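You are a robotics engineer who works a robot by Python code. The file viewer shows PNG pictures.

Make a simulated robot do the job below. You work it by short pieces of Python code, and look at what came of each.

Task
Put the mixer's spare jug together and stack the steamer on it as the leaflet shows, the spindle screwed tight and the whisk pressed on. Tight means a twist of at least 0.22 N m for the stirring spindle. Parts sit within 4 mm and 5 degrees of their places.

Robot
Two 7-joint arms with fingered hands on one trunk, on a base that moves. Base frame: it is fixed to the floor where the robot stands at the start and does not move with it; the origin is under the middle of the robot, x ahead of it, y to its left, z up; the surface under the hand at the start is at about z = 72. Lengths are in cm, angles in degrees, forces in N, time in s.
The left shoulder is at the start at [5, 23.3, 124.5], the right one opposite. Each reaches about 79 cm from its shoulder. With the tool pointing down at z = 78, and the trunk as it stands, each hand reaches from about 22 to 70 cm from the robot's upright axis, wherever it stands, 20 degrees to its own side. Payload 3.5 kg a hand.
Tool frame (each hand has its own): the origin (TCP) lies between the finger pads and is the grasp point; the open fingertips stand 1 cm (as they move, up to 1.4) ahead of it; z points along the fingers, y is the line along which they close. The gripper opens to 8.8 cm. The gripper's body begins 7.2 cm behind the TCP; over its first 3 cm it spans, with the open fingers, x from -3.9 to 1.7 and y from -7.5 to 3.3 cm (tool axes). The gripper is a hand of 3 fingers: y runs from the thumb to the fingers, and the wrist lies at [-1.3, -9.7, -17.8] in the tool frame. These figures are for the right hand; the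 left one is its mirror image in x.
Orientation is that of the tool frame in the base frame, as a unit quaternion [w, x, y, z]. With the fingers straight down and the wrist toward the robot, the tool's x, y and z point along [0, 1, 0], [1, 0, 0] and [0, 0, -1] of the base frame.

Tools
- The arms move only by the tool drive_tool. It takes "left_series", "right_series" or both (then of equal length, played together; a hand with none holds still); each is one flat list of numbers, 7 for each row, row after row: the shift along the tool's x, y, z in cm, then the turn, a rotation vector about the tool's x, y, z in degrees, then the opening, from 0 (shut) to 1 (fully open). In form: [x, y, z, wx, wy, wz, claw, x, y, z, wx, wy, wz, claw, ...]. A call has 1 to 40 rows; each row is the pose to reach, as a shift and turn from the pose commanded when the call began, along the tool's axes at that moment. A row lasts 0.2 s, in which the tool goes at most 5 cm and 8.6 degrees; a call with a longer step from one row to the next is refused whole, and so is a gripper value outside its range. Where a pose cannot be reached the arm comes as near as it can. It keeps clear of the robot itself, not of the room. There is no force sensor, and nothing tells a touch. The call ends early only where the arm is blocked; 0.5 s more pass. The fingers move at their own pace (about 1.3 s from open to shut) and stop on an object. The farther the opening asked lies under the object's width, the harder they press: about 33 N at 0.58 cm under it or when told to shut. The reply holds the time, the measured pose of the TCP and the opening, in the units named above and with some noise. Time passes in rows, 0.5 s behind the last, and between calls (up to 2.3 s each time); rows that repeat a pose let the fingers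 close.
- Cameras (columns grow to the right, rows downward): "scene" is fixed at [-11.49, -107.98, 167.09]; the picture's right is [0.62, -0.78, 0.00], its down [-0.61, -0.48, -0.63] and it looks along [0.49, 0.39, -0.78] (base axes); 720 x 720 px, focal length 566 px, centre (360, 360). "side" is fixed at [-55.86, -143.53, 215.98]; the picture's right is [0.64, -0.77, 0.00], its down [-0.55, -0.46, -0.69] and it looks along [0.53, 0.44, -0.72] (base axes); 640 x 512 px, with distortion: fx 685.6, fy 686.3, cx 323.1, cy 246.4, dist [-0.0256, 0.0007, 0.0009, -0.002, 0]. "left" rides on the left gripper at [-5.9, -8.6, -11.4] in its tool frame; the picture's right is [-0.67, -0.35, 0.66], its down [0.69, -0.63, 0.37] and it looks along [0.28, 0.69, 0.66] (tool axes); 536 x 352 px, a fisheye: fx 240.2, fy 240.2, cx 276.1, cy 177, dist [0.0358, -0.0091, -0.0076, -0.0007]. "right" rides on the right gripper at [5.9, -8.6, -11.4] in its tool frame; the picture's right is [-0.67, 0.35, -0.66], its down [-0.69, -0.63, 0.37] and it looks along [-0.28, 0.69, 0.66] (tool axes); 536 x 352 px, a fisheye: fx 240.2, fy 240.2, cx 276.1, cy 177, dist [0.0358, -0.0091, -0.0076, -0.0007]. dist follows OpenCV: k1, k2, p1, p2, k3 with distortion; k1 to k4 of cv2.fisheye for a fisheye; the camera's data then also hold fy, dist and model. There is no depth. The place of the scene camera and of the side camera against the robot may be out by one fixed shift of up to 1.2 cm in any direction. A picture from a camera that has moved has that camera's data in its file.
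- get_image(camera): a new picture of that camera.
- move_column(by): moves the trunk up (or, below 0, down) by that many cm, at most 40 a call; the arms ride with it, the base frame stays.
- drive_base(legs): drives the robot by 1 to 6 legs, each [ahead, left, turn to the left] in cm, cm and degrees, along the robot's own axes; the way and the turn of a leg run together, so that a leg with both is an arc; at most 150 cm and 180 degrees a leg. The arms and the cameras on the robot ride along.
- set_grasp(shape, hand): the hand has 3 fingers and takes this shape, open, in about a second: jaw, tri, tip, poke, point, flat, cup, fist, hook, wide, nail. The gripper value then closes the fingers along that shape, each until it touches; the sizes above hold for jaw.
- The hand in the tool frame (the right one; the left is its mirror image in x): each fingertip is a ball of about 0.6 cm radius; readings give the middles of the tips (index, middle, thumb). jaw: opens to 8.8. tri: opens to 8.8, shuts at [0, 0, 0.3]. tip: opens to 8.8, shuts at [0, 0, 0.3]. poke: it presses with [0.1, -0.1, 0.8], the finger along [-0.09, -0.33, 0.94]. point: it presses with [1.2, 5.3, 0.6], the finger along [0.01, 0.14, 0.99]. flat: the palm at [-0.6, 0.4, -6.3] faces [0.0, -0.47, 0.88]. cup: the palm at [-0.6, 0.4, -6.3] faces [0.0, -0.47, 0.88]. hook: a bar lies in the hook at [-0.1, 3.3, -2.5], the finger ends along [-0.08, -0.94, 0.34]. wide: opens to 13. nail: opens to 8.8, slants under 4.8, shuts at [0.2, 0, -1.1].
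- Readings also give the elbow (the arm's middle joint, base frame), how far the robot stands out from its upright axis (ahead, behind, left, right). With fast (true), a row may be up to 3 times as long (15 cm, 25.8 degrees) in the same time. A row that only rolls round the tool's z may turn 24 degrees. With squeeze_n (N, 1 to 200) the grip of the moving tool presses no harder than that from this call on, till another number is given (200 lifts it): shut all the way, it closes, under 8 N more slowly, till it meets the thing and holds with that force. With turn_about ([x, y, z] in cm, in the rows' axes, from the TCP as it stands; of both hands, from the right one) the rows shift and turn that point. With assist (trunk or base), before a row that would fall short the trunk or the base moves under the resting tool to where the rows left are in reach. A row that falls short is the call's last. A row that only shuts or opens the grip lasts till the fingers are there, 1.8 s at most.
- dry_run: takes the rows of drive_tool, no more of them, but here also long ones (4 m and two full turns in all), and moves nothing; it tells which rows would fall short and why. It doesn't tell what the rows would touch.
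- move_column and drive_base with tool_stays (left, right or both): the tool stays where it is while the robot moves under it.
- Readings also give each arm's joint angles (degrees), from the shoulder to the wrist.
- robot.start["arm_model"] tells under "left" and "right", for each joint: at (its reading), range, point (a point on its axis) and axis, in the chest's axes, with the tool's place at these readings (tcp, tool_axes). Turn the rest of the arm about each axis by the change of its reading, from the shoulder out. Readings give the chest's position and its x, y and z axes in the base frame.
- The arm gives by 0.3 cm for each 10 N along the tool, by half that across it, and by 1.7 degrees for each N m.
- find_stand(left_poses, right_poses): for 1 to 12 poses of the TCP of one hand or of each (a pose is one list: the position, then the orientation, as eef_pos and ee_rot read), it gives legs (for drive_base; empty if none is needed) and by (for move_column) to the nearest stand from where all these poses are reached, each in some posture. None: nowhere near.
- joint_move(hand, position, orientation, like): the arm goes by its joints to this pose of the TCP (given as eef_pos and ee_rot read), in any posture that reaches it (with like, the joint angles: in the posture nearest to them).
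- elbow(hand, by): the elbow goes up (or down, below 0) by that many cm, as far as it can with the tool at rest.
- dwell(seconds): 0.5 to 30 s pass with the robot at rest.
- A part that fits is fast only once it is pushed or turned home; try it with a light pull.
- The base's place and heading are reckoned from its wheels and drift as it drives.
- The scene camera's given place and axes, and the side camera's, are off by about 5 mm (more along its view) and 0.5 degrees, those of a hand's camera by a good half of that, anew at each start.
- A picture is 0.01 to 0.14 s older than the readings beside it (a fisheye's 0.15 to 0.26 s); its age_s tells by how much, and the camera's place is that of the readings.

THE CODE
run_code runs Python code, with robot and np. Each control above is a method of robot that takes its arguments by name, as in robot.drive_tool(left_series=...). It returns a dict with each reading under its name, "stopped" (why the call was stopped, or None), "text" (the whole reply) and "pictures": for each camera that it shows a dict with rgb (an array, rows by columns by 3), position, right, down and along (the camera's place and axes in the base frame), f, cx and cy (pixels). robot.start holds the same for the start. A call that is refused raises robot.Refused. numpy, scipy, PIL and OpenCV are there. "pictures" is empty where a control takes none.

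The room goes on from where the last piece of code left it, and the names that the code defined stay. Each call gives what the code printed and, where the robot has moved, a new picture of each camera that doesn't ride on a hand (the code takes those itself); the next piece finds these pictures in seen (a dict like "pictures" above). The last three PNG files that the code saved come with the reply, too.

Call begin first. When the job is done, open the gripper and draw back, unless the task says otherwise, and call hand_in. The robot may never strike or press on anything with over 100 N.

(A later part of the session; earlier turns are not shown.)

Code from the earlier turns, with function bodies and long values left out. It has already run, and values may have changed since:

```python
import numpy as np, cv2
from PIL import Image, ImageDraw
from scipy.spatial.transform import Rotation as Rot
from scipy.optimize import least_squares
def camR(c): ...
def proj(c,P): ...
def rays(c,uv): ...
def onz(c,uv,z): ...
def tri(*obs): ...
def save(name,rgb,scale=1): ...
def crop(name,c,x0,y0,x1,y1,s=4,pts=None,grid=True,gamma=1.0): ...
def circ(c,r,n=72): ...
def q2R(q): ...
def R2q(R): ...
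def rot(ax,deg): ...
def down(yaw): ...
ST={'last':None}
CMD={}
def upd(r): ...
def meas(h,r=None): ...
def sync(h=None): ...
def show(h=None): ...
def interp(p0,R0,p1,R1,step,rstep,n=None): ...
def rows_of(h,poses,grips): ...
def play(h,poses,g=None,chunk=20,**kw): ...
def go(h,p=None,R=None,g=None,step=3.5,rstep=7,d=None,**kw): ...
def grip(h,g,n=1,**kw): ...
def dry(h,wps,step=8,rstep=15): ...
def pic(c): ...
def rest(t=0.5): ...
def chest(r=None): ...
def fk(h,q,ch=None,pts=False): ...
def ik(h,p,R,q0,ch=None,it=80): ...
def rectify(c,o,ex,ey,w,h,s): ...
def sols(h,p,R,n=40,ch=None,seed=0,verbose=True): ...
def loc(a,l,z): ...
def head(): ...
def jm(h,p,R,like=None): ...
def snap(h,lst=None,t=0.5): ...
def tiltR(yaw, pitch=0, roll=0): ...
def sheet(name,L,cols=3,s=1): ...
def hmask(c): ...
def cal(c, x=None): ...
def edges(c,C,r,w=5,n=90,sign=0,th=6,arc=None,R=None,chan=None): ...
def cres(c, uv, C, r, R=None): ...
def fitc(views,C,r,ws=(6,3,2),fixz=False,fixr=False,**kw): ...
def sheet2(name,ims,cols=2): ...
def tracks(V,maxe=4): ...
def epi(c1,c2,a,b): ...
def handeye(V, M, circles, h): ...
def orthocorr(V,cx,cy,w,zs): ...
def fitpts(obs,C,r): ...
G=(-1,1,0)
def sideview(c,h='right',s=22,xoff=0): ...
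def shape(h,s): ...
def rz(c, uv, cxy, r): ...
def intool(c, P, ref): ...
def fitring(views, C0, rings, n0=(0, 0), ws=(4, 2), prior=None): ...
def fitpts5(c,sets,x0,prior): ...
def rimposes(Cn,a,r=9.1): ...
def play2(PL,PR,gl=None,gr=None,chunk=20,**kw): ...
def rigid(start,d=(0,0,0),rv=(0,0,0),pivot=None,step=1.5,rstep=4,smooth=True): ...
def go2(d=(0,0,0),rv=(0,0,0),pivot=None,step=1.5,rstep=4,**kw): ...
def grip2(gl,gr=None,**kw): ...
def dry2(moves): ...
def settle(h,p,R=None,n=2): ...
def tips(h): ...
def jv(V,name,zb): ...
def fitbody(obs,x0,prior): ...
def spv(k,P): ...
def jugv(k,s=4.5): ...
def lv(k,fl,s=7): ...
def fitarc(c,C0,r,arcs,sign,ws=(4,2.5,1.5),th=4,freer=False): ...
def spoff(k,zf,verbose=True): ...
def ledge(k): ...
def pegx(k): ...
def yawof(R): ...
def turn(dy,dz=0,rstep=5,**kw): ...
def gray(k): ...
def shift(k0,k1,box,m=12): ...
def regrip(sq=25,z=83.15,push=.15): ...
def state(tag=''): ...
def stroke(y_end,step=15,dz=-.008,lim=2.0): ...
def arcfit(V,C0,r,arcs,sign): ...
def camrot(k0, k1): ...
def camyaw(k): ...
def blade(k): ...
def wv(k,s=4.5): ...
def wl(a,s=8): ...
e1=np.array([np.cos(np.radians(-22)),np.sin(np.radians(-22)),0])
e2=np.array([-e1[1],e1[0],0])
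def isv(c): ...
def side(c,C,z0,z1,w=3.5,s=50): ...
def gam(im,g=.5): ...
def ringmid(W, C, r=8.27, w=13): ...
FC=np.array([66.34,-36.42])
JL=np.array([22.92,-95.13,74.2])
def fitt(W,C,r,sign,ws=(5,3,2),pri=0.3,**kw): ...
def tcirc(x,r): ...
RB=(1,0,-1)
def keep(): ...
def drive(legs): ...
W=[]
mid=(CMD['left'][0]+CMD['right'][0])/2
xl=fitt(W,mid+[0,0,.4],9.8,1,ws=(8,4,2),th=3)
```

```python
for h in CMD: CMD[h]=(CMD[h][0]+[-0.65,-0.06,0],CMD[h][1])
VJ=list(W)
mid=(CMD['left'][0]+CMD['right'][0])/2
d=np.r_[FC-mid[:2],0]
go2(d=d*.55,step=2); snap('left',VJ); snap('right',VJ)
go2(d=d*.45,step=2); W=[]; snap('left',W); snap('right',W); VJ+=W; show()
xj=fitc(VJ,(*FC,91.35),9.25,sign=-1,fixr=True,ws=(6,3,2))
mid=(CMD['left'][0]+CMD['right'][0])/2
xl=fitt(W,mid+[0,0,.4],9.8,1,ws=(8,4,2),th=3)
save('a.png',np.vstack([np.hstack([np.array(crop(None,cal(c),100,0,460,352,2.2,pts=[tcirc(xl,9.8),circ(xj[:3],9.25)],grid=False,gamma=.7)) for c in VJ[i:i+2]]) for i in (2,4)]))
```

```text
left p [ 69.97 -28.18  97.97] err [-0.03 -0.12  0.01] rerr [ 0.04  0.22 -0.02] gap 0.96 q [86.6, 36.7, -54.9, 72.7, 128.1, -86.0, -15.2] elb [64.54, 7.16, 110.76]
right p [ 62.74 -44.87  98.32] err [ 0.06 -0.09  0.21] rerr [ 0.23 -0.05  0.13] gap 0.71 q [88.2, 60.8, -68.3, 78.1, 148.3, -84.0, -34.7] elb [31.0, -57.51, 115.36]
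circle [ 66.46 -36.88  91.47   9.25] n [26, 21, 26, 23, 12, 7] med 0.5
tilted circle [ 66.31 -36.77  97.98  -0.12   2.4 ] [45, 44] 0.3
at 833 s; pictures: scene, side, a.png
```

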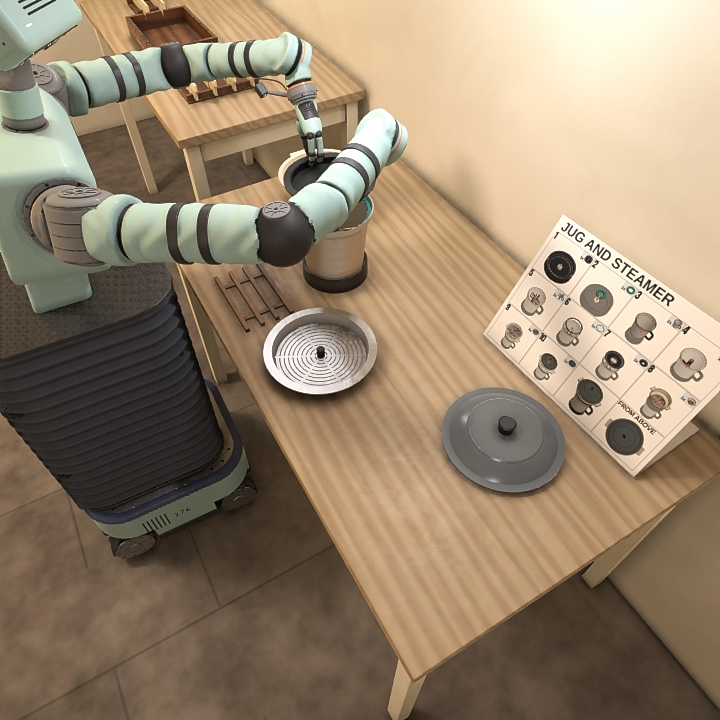

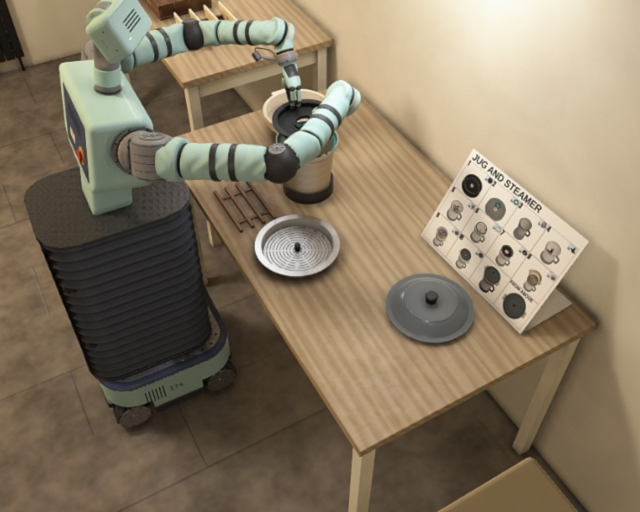

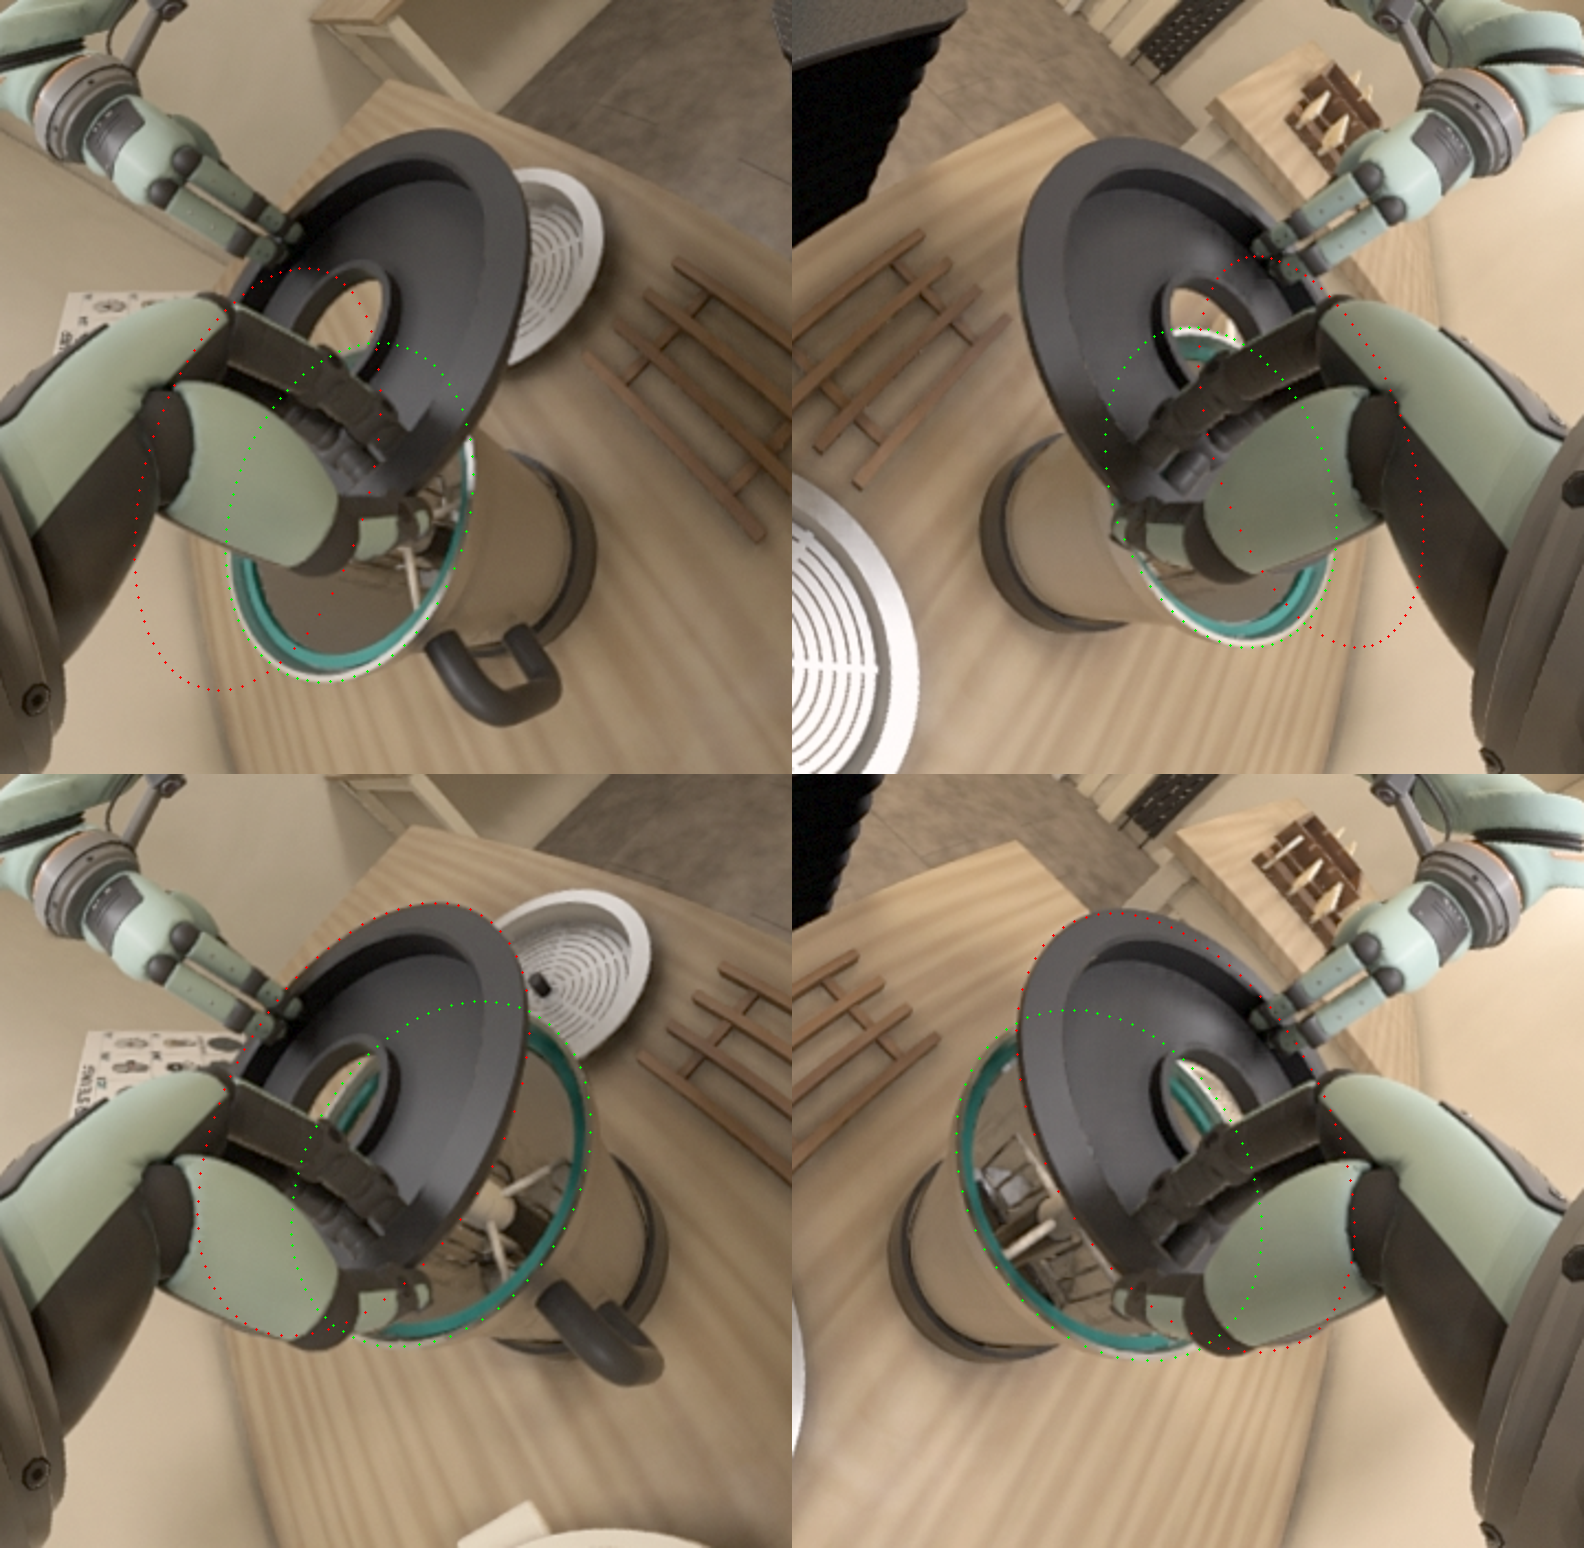

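```python
xi=fitc(VJ,(66.46,-36.88,90.3),7.9,sign=1,chan=G,ws=(4,2),fixr=True)
FC=np.array([66.46,-36.85])
go2(d=(0.12,-0.28,-3.9),step=1); rest()
def st2(): 
    print([(round(CMD[h][0][2],2),(meas(h)[0]-CMD[h][0]).round(2).tolist()) for h in ['left','right']],'mid',((meas('left')[0]+meas('right')[0])/2).round(2))
st2(); W=[]; snap('left',W); snap('right',W)
save('b.png',np.hstack([np.array(crop(None,cal(W[0]),180,20,420,300,3.2,grid=False,gamma=.55)),np.array(crop(None,cal(W[1]),130,20,370,300,3.2,grid=False,gamma=.55))]))
for dz in [-.4,-.3,-.3,-.3,-.25]:
    go2(d=(0,0,dz)); rest(); st2()
    e=np.mean([(meas(h)[0]-CMD[h][0])[2] for h in CMD])
    if e>0.36: break
W=[]; snap('left',W); snap('right',W)
save('a.png',np.hstack([np.array(crop(None,cal(W[0]),180,20,420,300,3.2,grid=False,gamma=.55)),np.array(crop(None,cal(W[1]),130,20,370,300,3.2,grid=False,gamma=.55))]))
```

```text
circle [ 66.35 -36.86  90.17   7.9 ] n [38, 30, 21, 0, 34, 34] med 0.49
[(np.float64(94.06), [-0.0, -0.22, -0.02]), (np.float64(94.21), [0.15, 0.05, 0.14])] mid [ 66.54 -36.78  94.2 ]
[(np.float64(93.66), [-0.01, -0.13, 0.05]), (np.float64(93.81), [0.14, -0.02, 0.16])] mid [ 66.53 -36.78  93.84]
[(np.float64(93.36), [0.01, -0.11, 0.14]), (np.float64(93.51), [0.19, 0.11, 0.19])] mid [ 66.56 -36.7   93.6 ]
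[(np.float64(93.06), [0.01, -0.1, 0.07]), (np.float64(93.21), [0.08, 0.05, 0.23])] mid [ 66.5  -36.72  93.28]
[(np.float64(92.76), [0.16, -0.16, 0.02]), (np.float64(92.91), [0.17, 0.14, 0.2])] mid [ 66.62 -36.71  92.94]
[(np.float64(92.51), [-0.09, -0.1, 0.03]), (np.float64(92.66), [-0.04, 0.04, 0.13])] mid [ 66.4  -36.73  92.66]
at 842 s; pictures: scene, side, b.png, a.png
```

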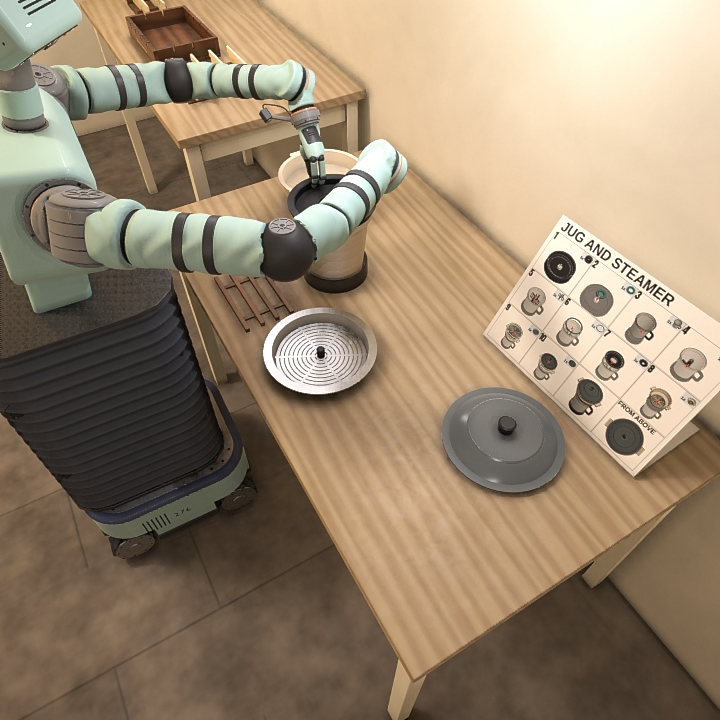

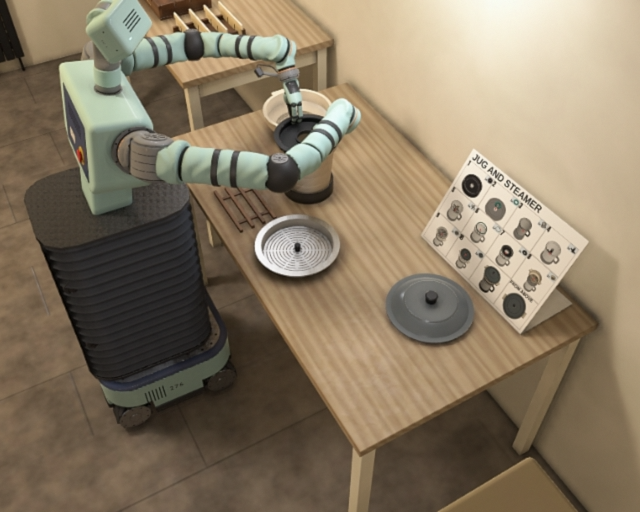

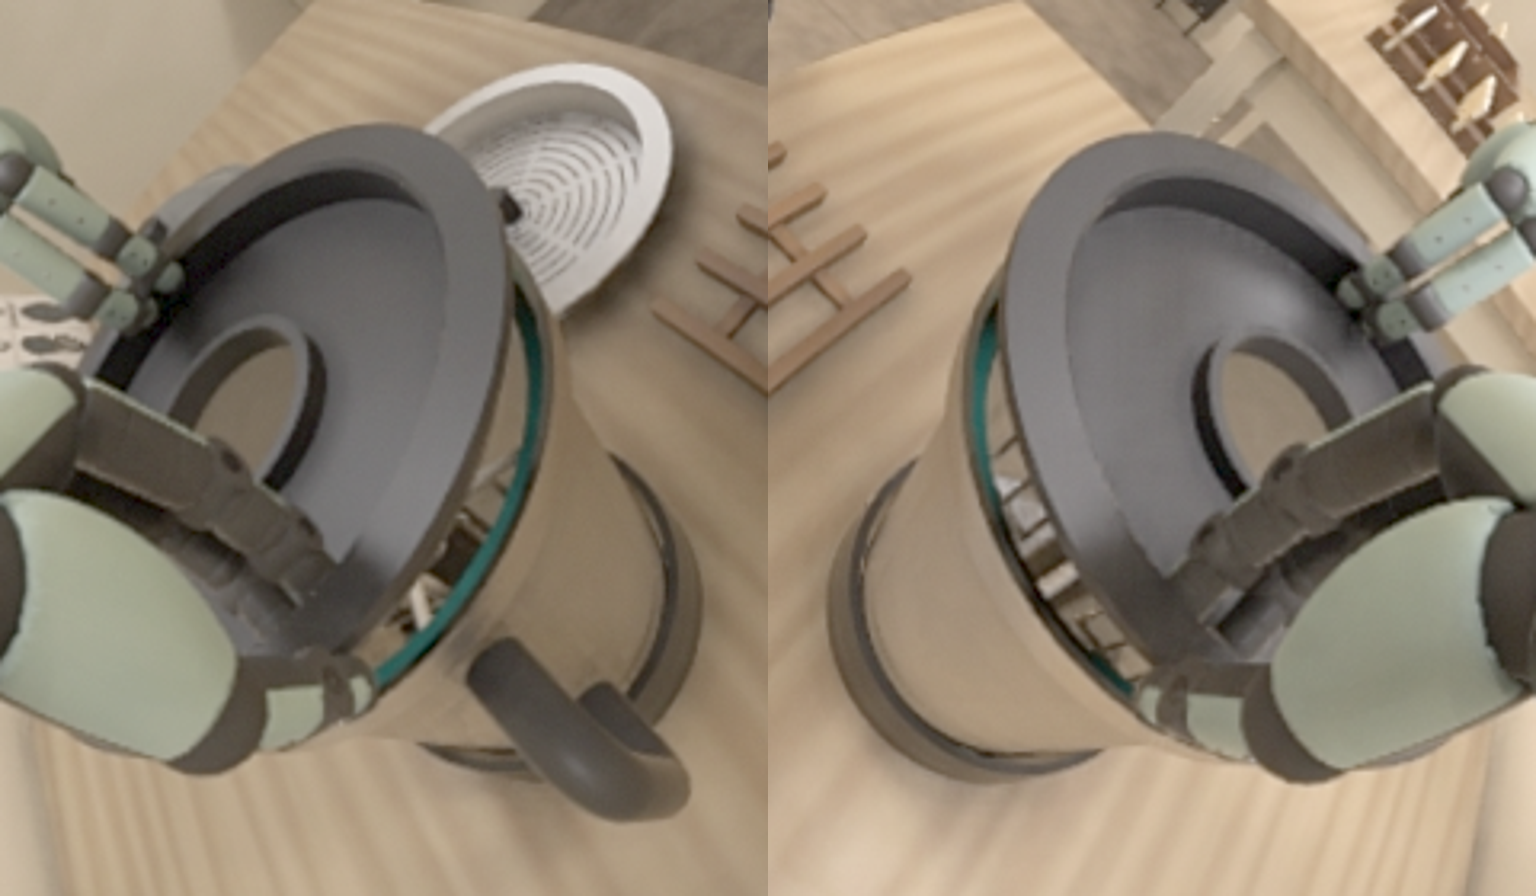

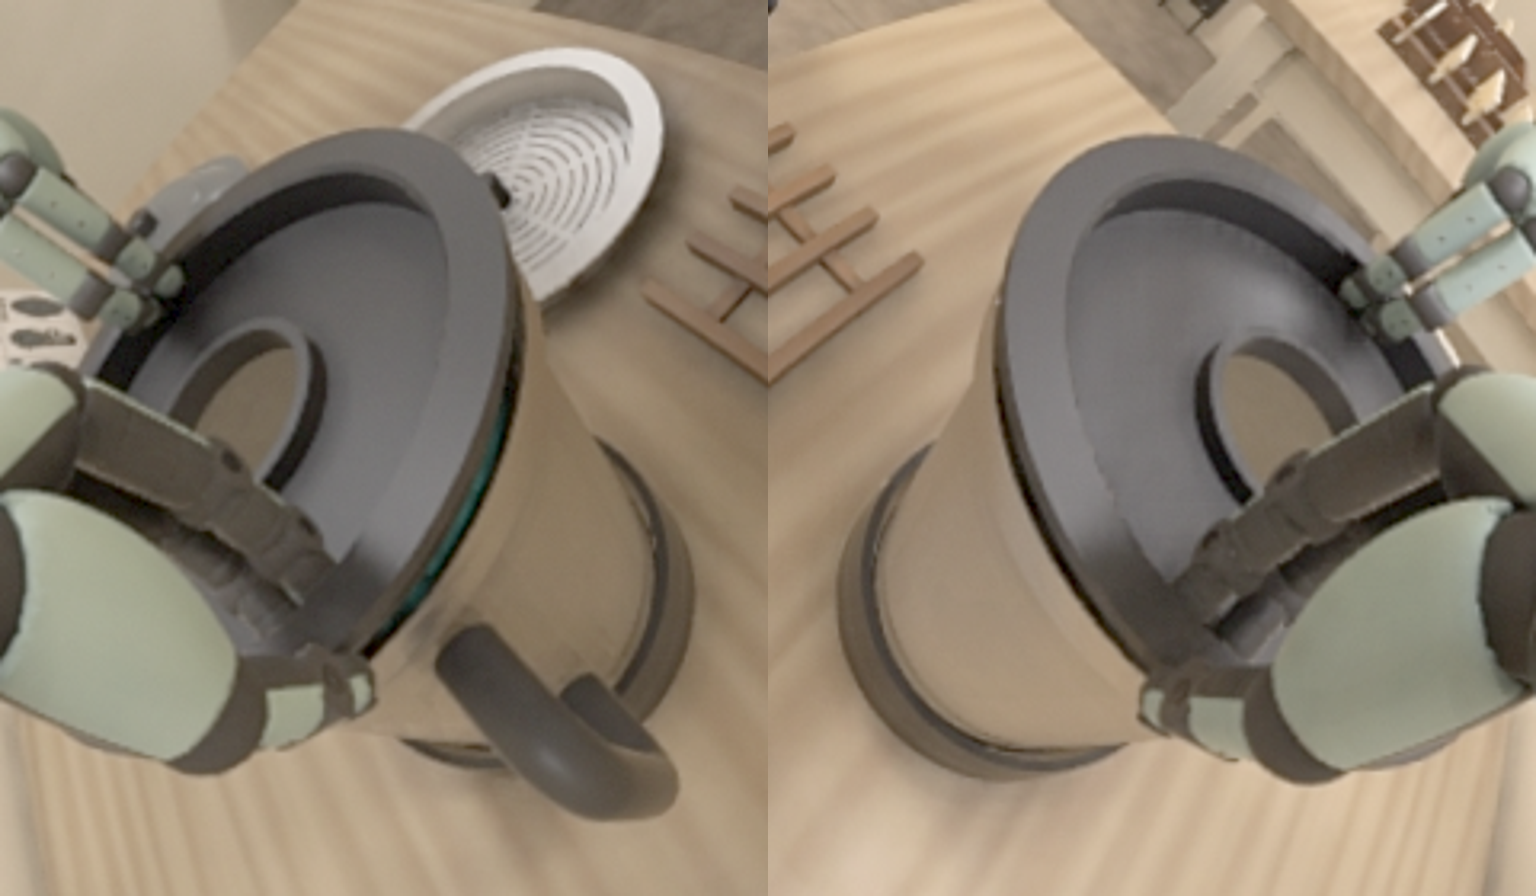

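```python
for dz in [-.2,-.2,-.2,-.2]:
    go2(d=(0,0,dz)); rest(); st2(); print('   ',tips('left')[:,2].round(2),tips('right')[:,2].round(2))
    e=np.mean([(meas(h)[0]-CMD[h][0])[2] for h in CMD])
    if e>0.33: break
W=[]; snap('left',W); snap('right',W)
xl=fitt(W,(*FC,92.7),9.8,1,ws=(4,2),th=3)
save('a.png',np.hstack([np.array(crop(None,cal(W[0]),180,20,420,300,3.2,grid=False,gamma=.55)),np.array(crop(None,cal(W[1]),130,20,370,300,3.2,grid=False,gamma=.55))]))
```

```text
[(np.float64(92.31), [-0.0, -0.15, 0.18]), (np.float64(92.46), [0.22, 0.07, 0.18])] mid [ 66.57 -36.74  92.56]
    [92.13 92.21 92.24] [92.21 92.33 92.31]
[(np.float64(92.11), [0.01, -0.16, 0.05]), (np.float64(92.26), [0.18, 0.08, 0.33])] mid [ 66.55 -36.74  92.38]
    [91.86 91.89 91.94] [92.16 92.28 92.26]
[(np.float64(91.91), [-0.09, -0.2, 0.22]), (np.float64(92.06), [0.07, 0.09, 0.43])] mid [ 66.45 -36.75  92.31]
    [91.83 91.86 91.9 ] [92.06 92.18 92.16]
[(np.float64(91.71), [-0.06, -0.26, 0.26]), (np.float64(91.86), [-0.01, 0.23, 0.59])] mid [ 66.42 -36.72  92.21]
    [91.68 91.7  91.74] [92.05 92.14 92.21]
tilted circle [ 66.5  -36.82  92.69   0.16  -1.08] [38, 33] 0.32
at 847 s; pictures: scene, side, a.png
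```

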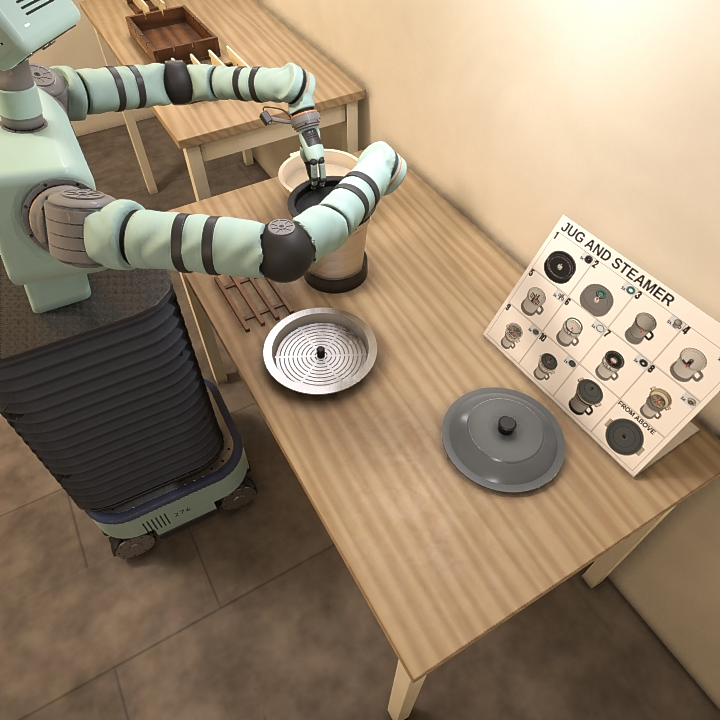

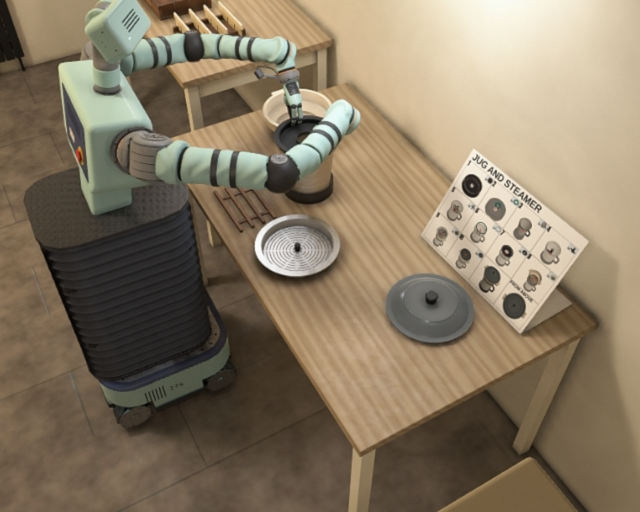

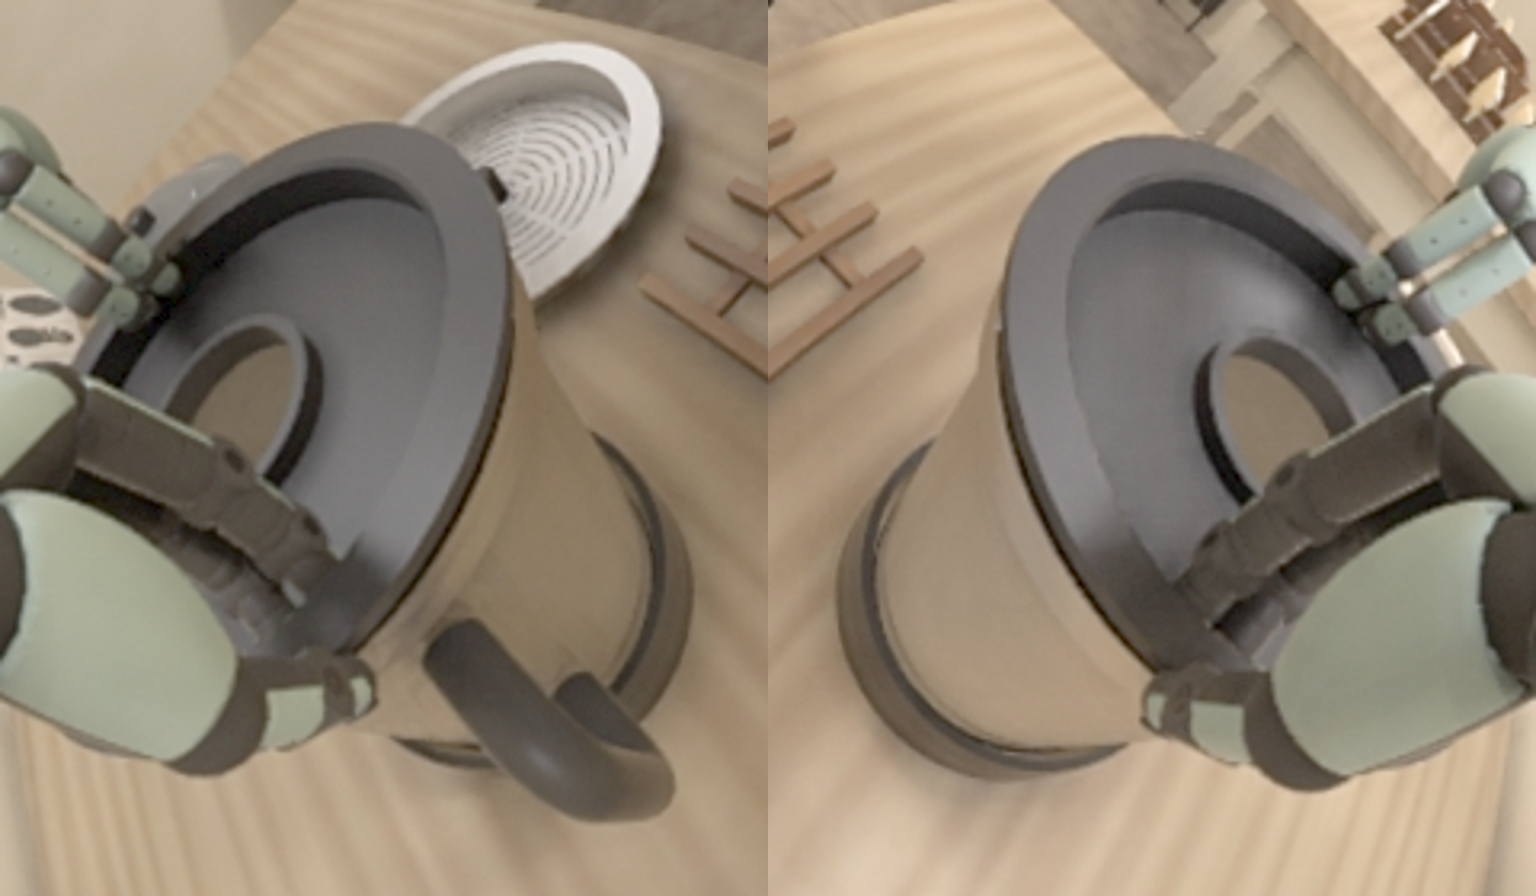

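```python
go2(d=(0,0,.3)); grip2(.42); rest(); go2(d=(0,0,5),step=1.2); VL2=[]; snap('left',VL2); snap('right',VL2)
go2(d=(0,0,6),step=2); snap('left',VL2); snap('right',VL2)
xl=fitt(VL2,(*FC,92.6),9.8,1,ws=(4,2),th=3,pri=0.05)
save('a.png',np.vstack([np.hstack([np.array(crop(None,cal(c),0,0,536,352,1.5,pts=[tcirc(xl,9.8)],grid=False,gamma=.7)) for c in VL2[i:i+2]]) for i in (0,2)]))
```

```text
tilted circle [ 66.55 -36.81  92.63   0.07  -0.76] [49, 51, 51, 53] 0.4
at 854 s; pictures: scene, side, a.png
```

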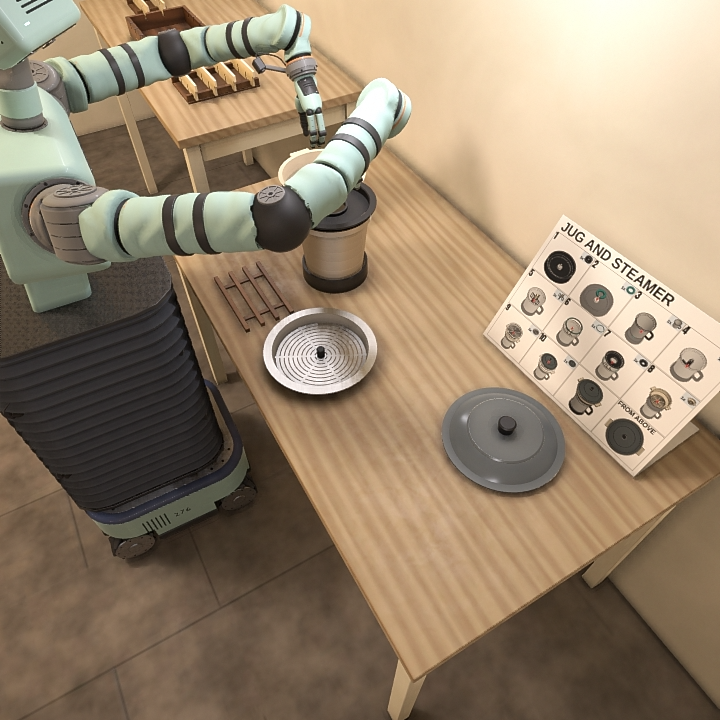

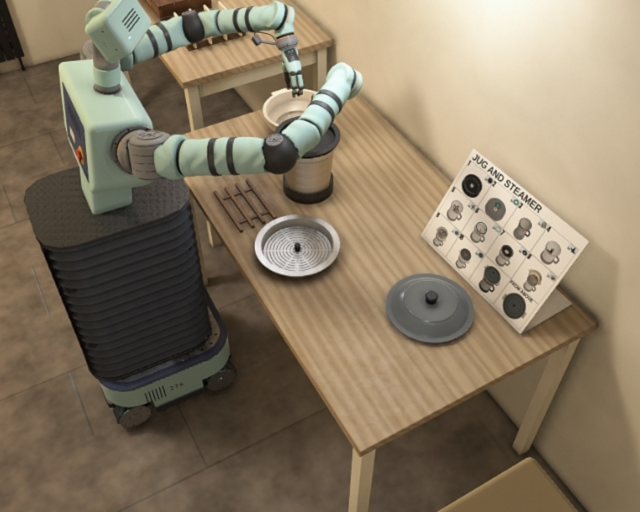

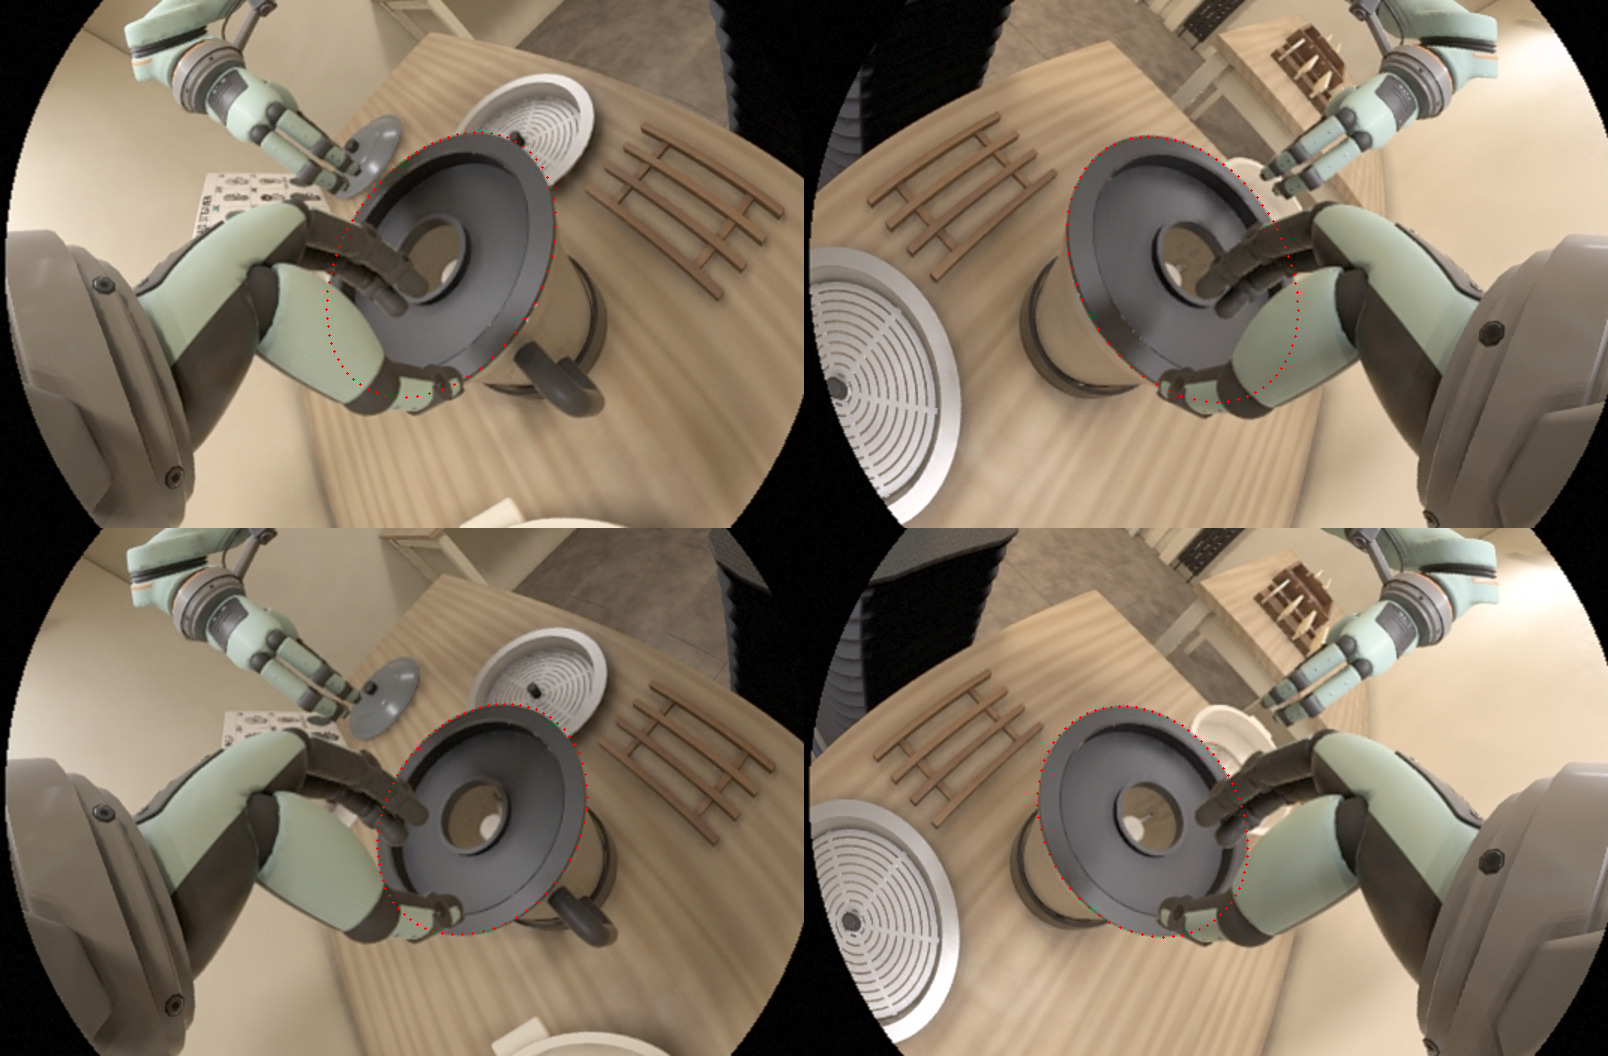

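```python
FC=np.array([66.5,-36.82])
go('right',d=-10*e1-6*e2)
VH=[]; go('left',d=2.5*e1+2*e2+np.array([0,0,-3])); snap('left',VH)
go('left',d=5*e2+1*e1+np.array([0,0,-3])); snap('left',VH)
VB=[]
go('left',(80,-14,98),down(-90)); snap('left',VB)
go('left',(83,-6,94),down(-70)); snap('left',VB)
go('left',(82,-8,94),down(-30)); snap('left',VB); show('left')
xb=fitc(VB,(87.8,-14.6,80.7),11.8,sign=-1,ws=(8,4,2))
save('a.png',np.vstack([np.hstack([np.array(crop(None,cal(c),0,0,536,352,1.5,pts=[circ(xb[:3],xb[3])],grid=False)) for c in (VB+VH[1:])[i:i+2]]) for i in (0,2)]))
```

```text
left p [82.02 -8.18 93.99] err [ 0.02 -0.18 -0.01] rerr [0.1  0.06 0.1 ] gap 3.54 q [75.5, 69.4, -61.8, 101.4, 82.5, -73.5, 69.5] elb [62.04, 24.29, 112.54]
circle [ 87.65 -14.5   81.16  11.57] n [50, 46, 63] med 0.27
at 864 s; pictures: scene, side, a.png
```

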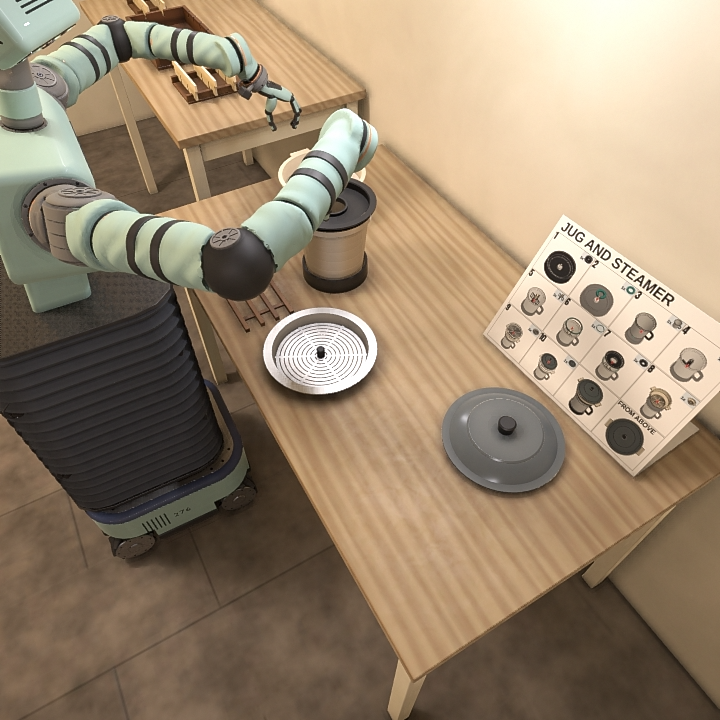

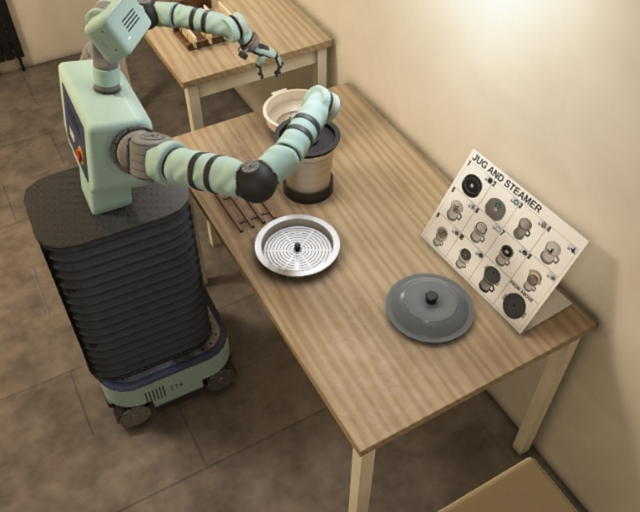

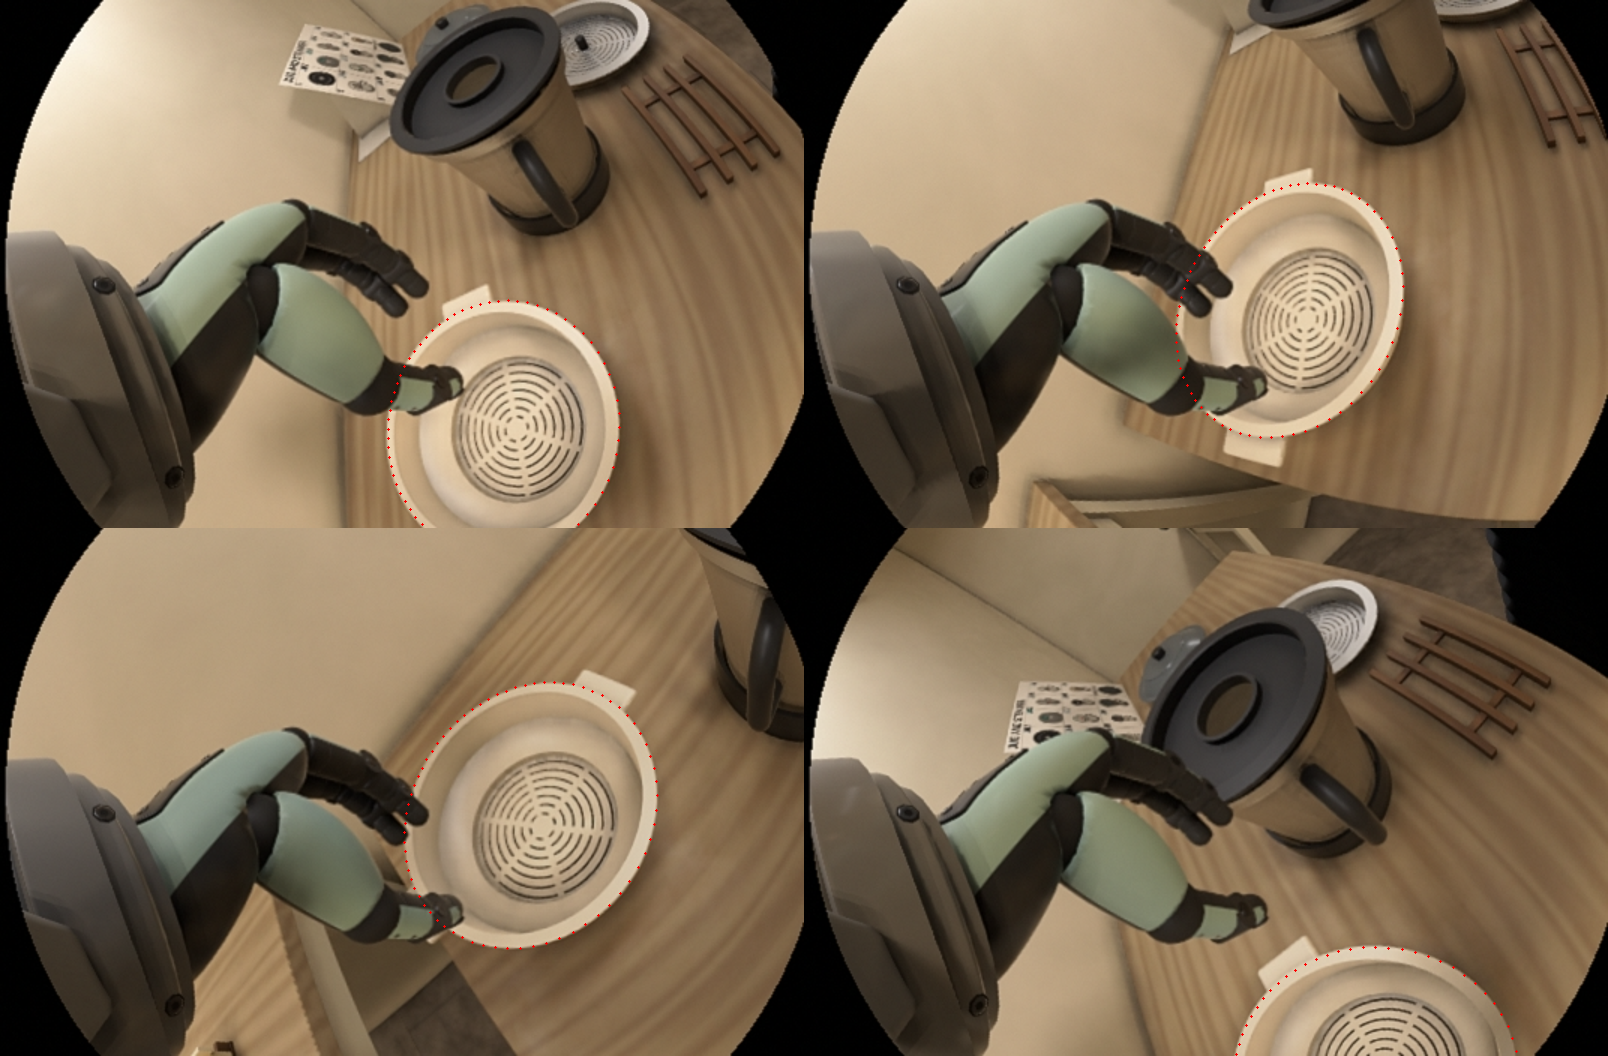

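```python
xb=fitc(VB+VH[1:],(87.7,-14.5,80.8),11.8,sign=-1,ws=(3,2),fixr=True)
def top(c,C,z,w,s,marks=()):
    im=Image.fromarray(rectify(cal(c),np.array([C[0]-w,C[1]+w,z]),(1,0,0),(0,-1,0),2*w,2*w,s)); dr=ImageDraw.Draw(im)
    for a in marks:
        u,v=np.cos(np.radians(a)),-np.sin(np.radians(a)); dr.line([(w*s+u*s*5,w*s+v*s*5),(w*s+u*s*w,w*s+v*s*w)],fill=(255,0,0)); dr.text((w*s+u*s*(w-1)+3,w*s+v*s*(w-1)),str(a),fill=(0,0,255))
    return np.array(im)
save('a.png',np.hstack([top(c,xb,80.0,16,18,(60,70,80,240,250,260)) for c in VB]))
save('b.png',np.hstack([top(c,FC,87.5,16,18,(75,85,95)) for c in [VL2[2]]+VH]))
for c in [VL2[2]]+VH+VB: p=cal(c)['position']; print(p.round(1),np.degrees(np.arctan2(p[1]-FC[1],p[0]-FC[0])).round(1))
```

```text
circle [ 87.93 -14.65  80.7   11.8 ] n [49, 46, 64, 31] med 0.42
[ 68.2 -18.2 114.3] 84.9
[ 71.3 -17.2 111.5] 76.3
[ 73.9 -12.9 108.3] 72.9
[ 74.2  -5.3 109.4] 76.3
[ 74.3   0.  105.5] 78.0
[ 71.6  -9.  105.4] 79.6
at 864 s; pictures: a.png, b.png
```

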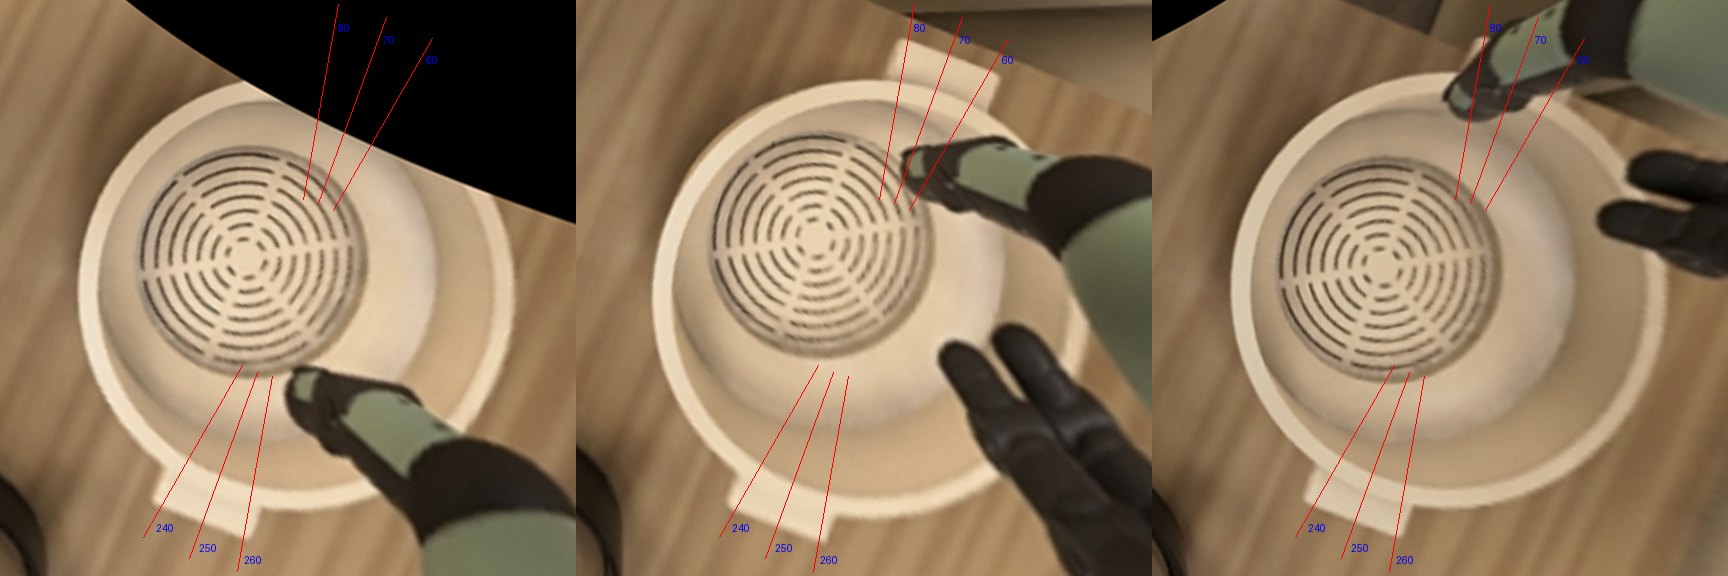

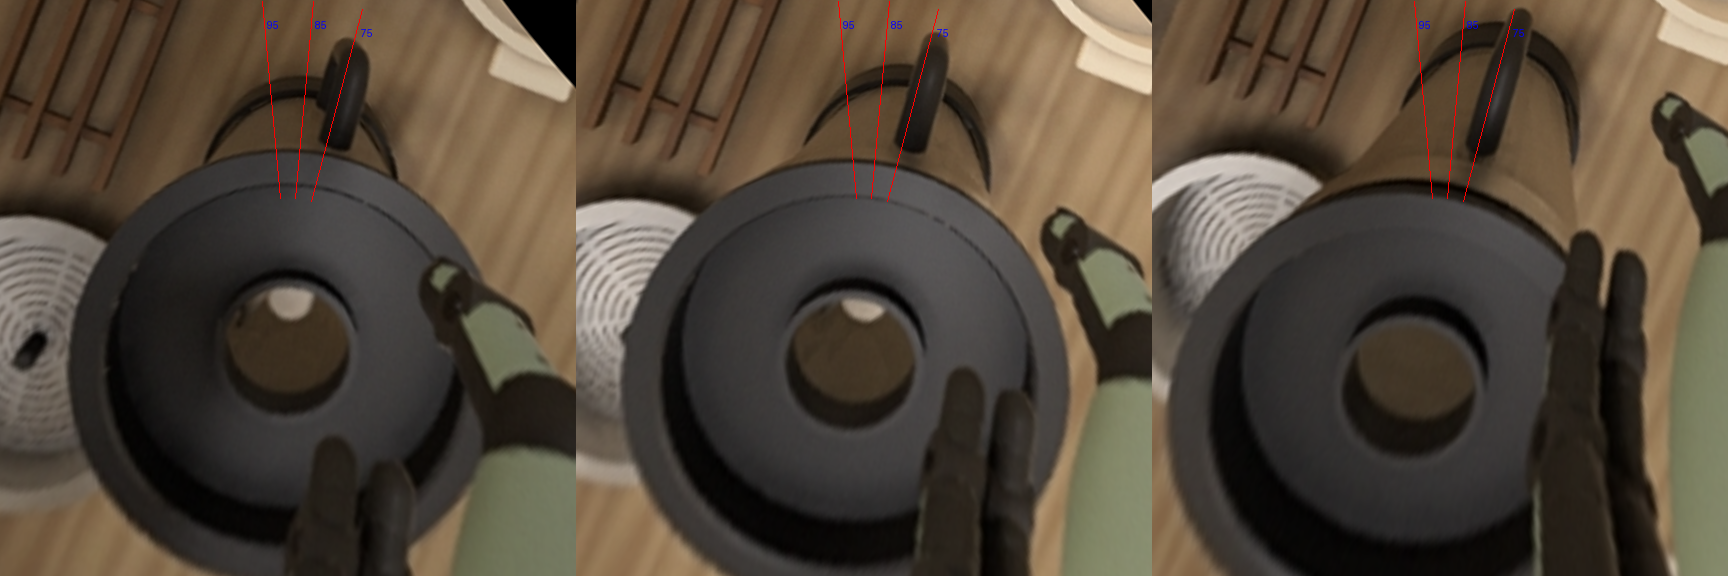

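```python
BK=np.array([87.9,-14.63,80.7])
def ev(a): return np.array([np.cos(np.radians(a)),np.sin(np.radians(a)),0])
for az in [158,140]:
    Pg=BK+11.25*ev(az)+[0,0,-0.6]
    dry('left',[(Pg+[0,0,10],down(az-180)),(Pg,down(az-180)),(Pg-13*e1,down(az-180)),(Pg-25*e1,down(az-180)),(Pg-25*e1+[0,0,8],down(az-180))])
```

```text
8 rows: left hand would fall short: row 7, 8 (row 7: joint 4 at its end (1 is at the shoulder); short by 3.6 cm and 0.0 degrees; the last pose is in reach with the trunk moved by 10.0 cm; with assist the robot looks for a place from which the rows are in reach)
left fingertips at the last pose, as now bent (base frame): [[56.2, -2.8, 87.8], [56.9, -1.5, 87.8], [52.0, -0.3, 87.9]]
8 rows: left hand would fall short: row 7, 8 (row 7: joint 4 at its end (1 is at the shoulder); short by 2.6 cm and 0.0 degrees; the last pose is in reach with the trunk moved by 5.0 cm; with assist the robot looks for a place from which the rows are in reach)
left fingertips at the last pose, as now bent (base frame): [[57.4, -0.3, 87.8], [58.4, 0.8, 87.8], [54.2, 3.4, 87.9]]
at 864 s; pictures: scene, side
```

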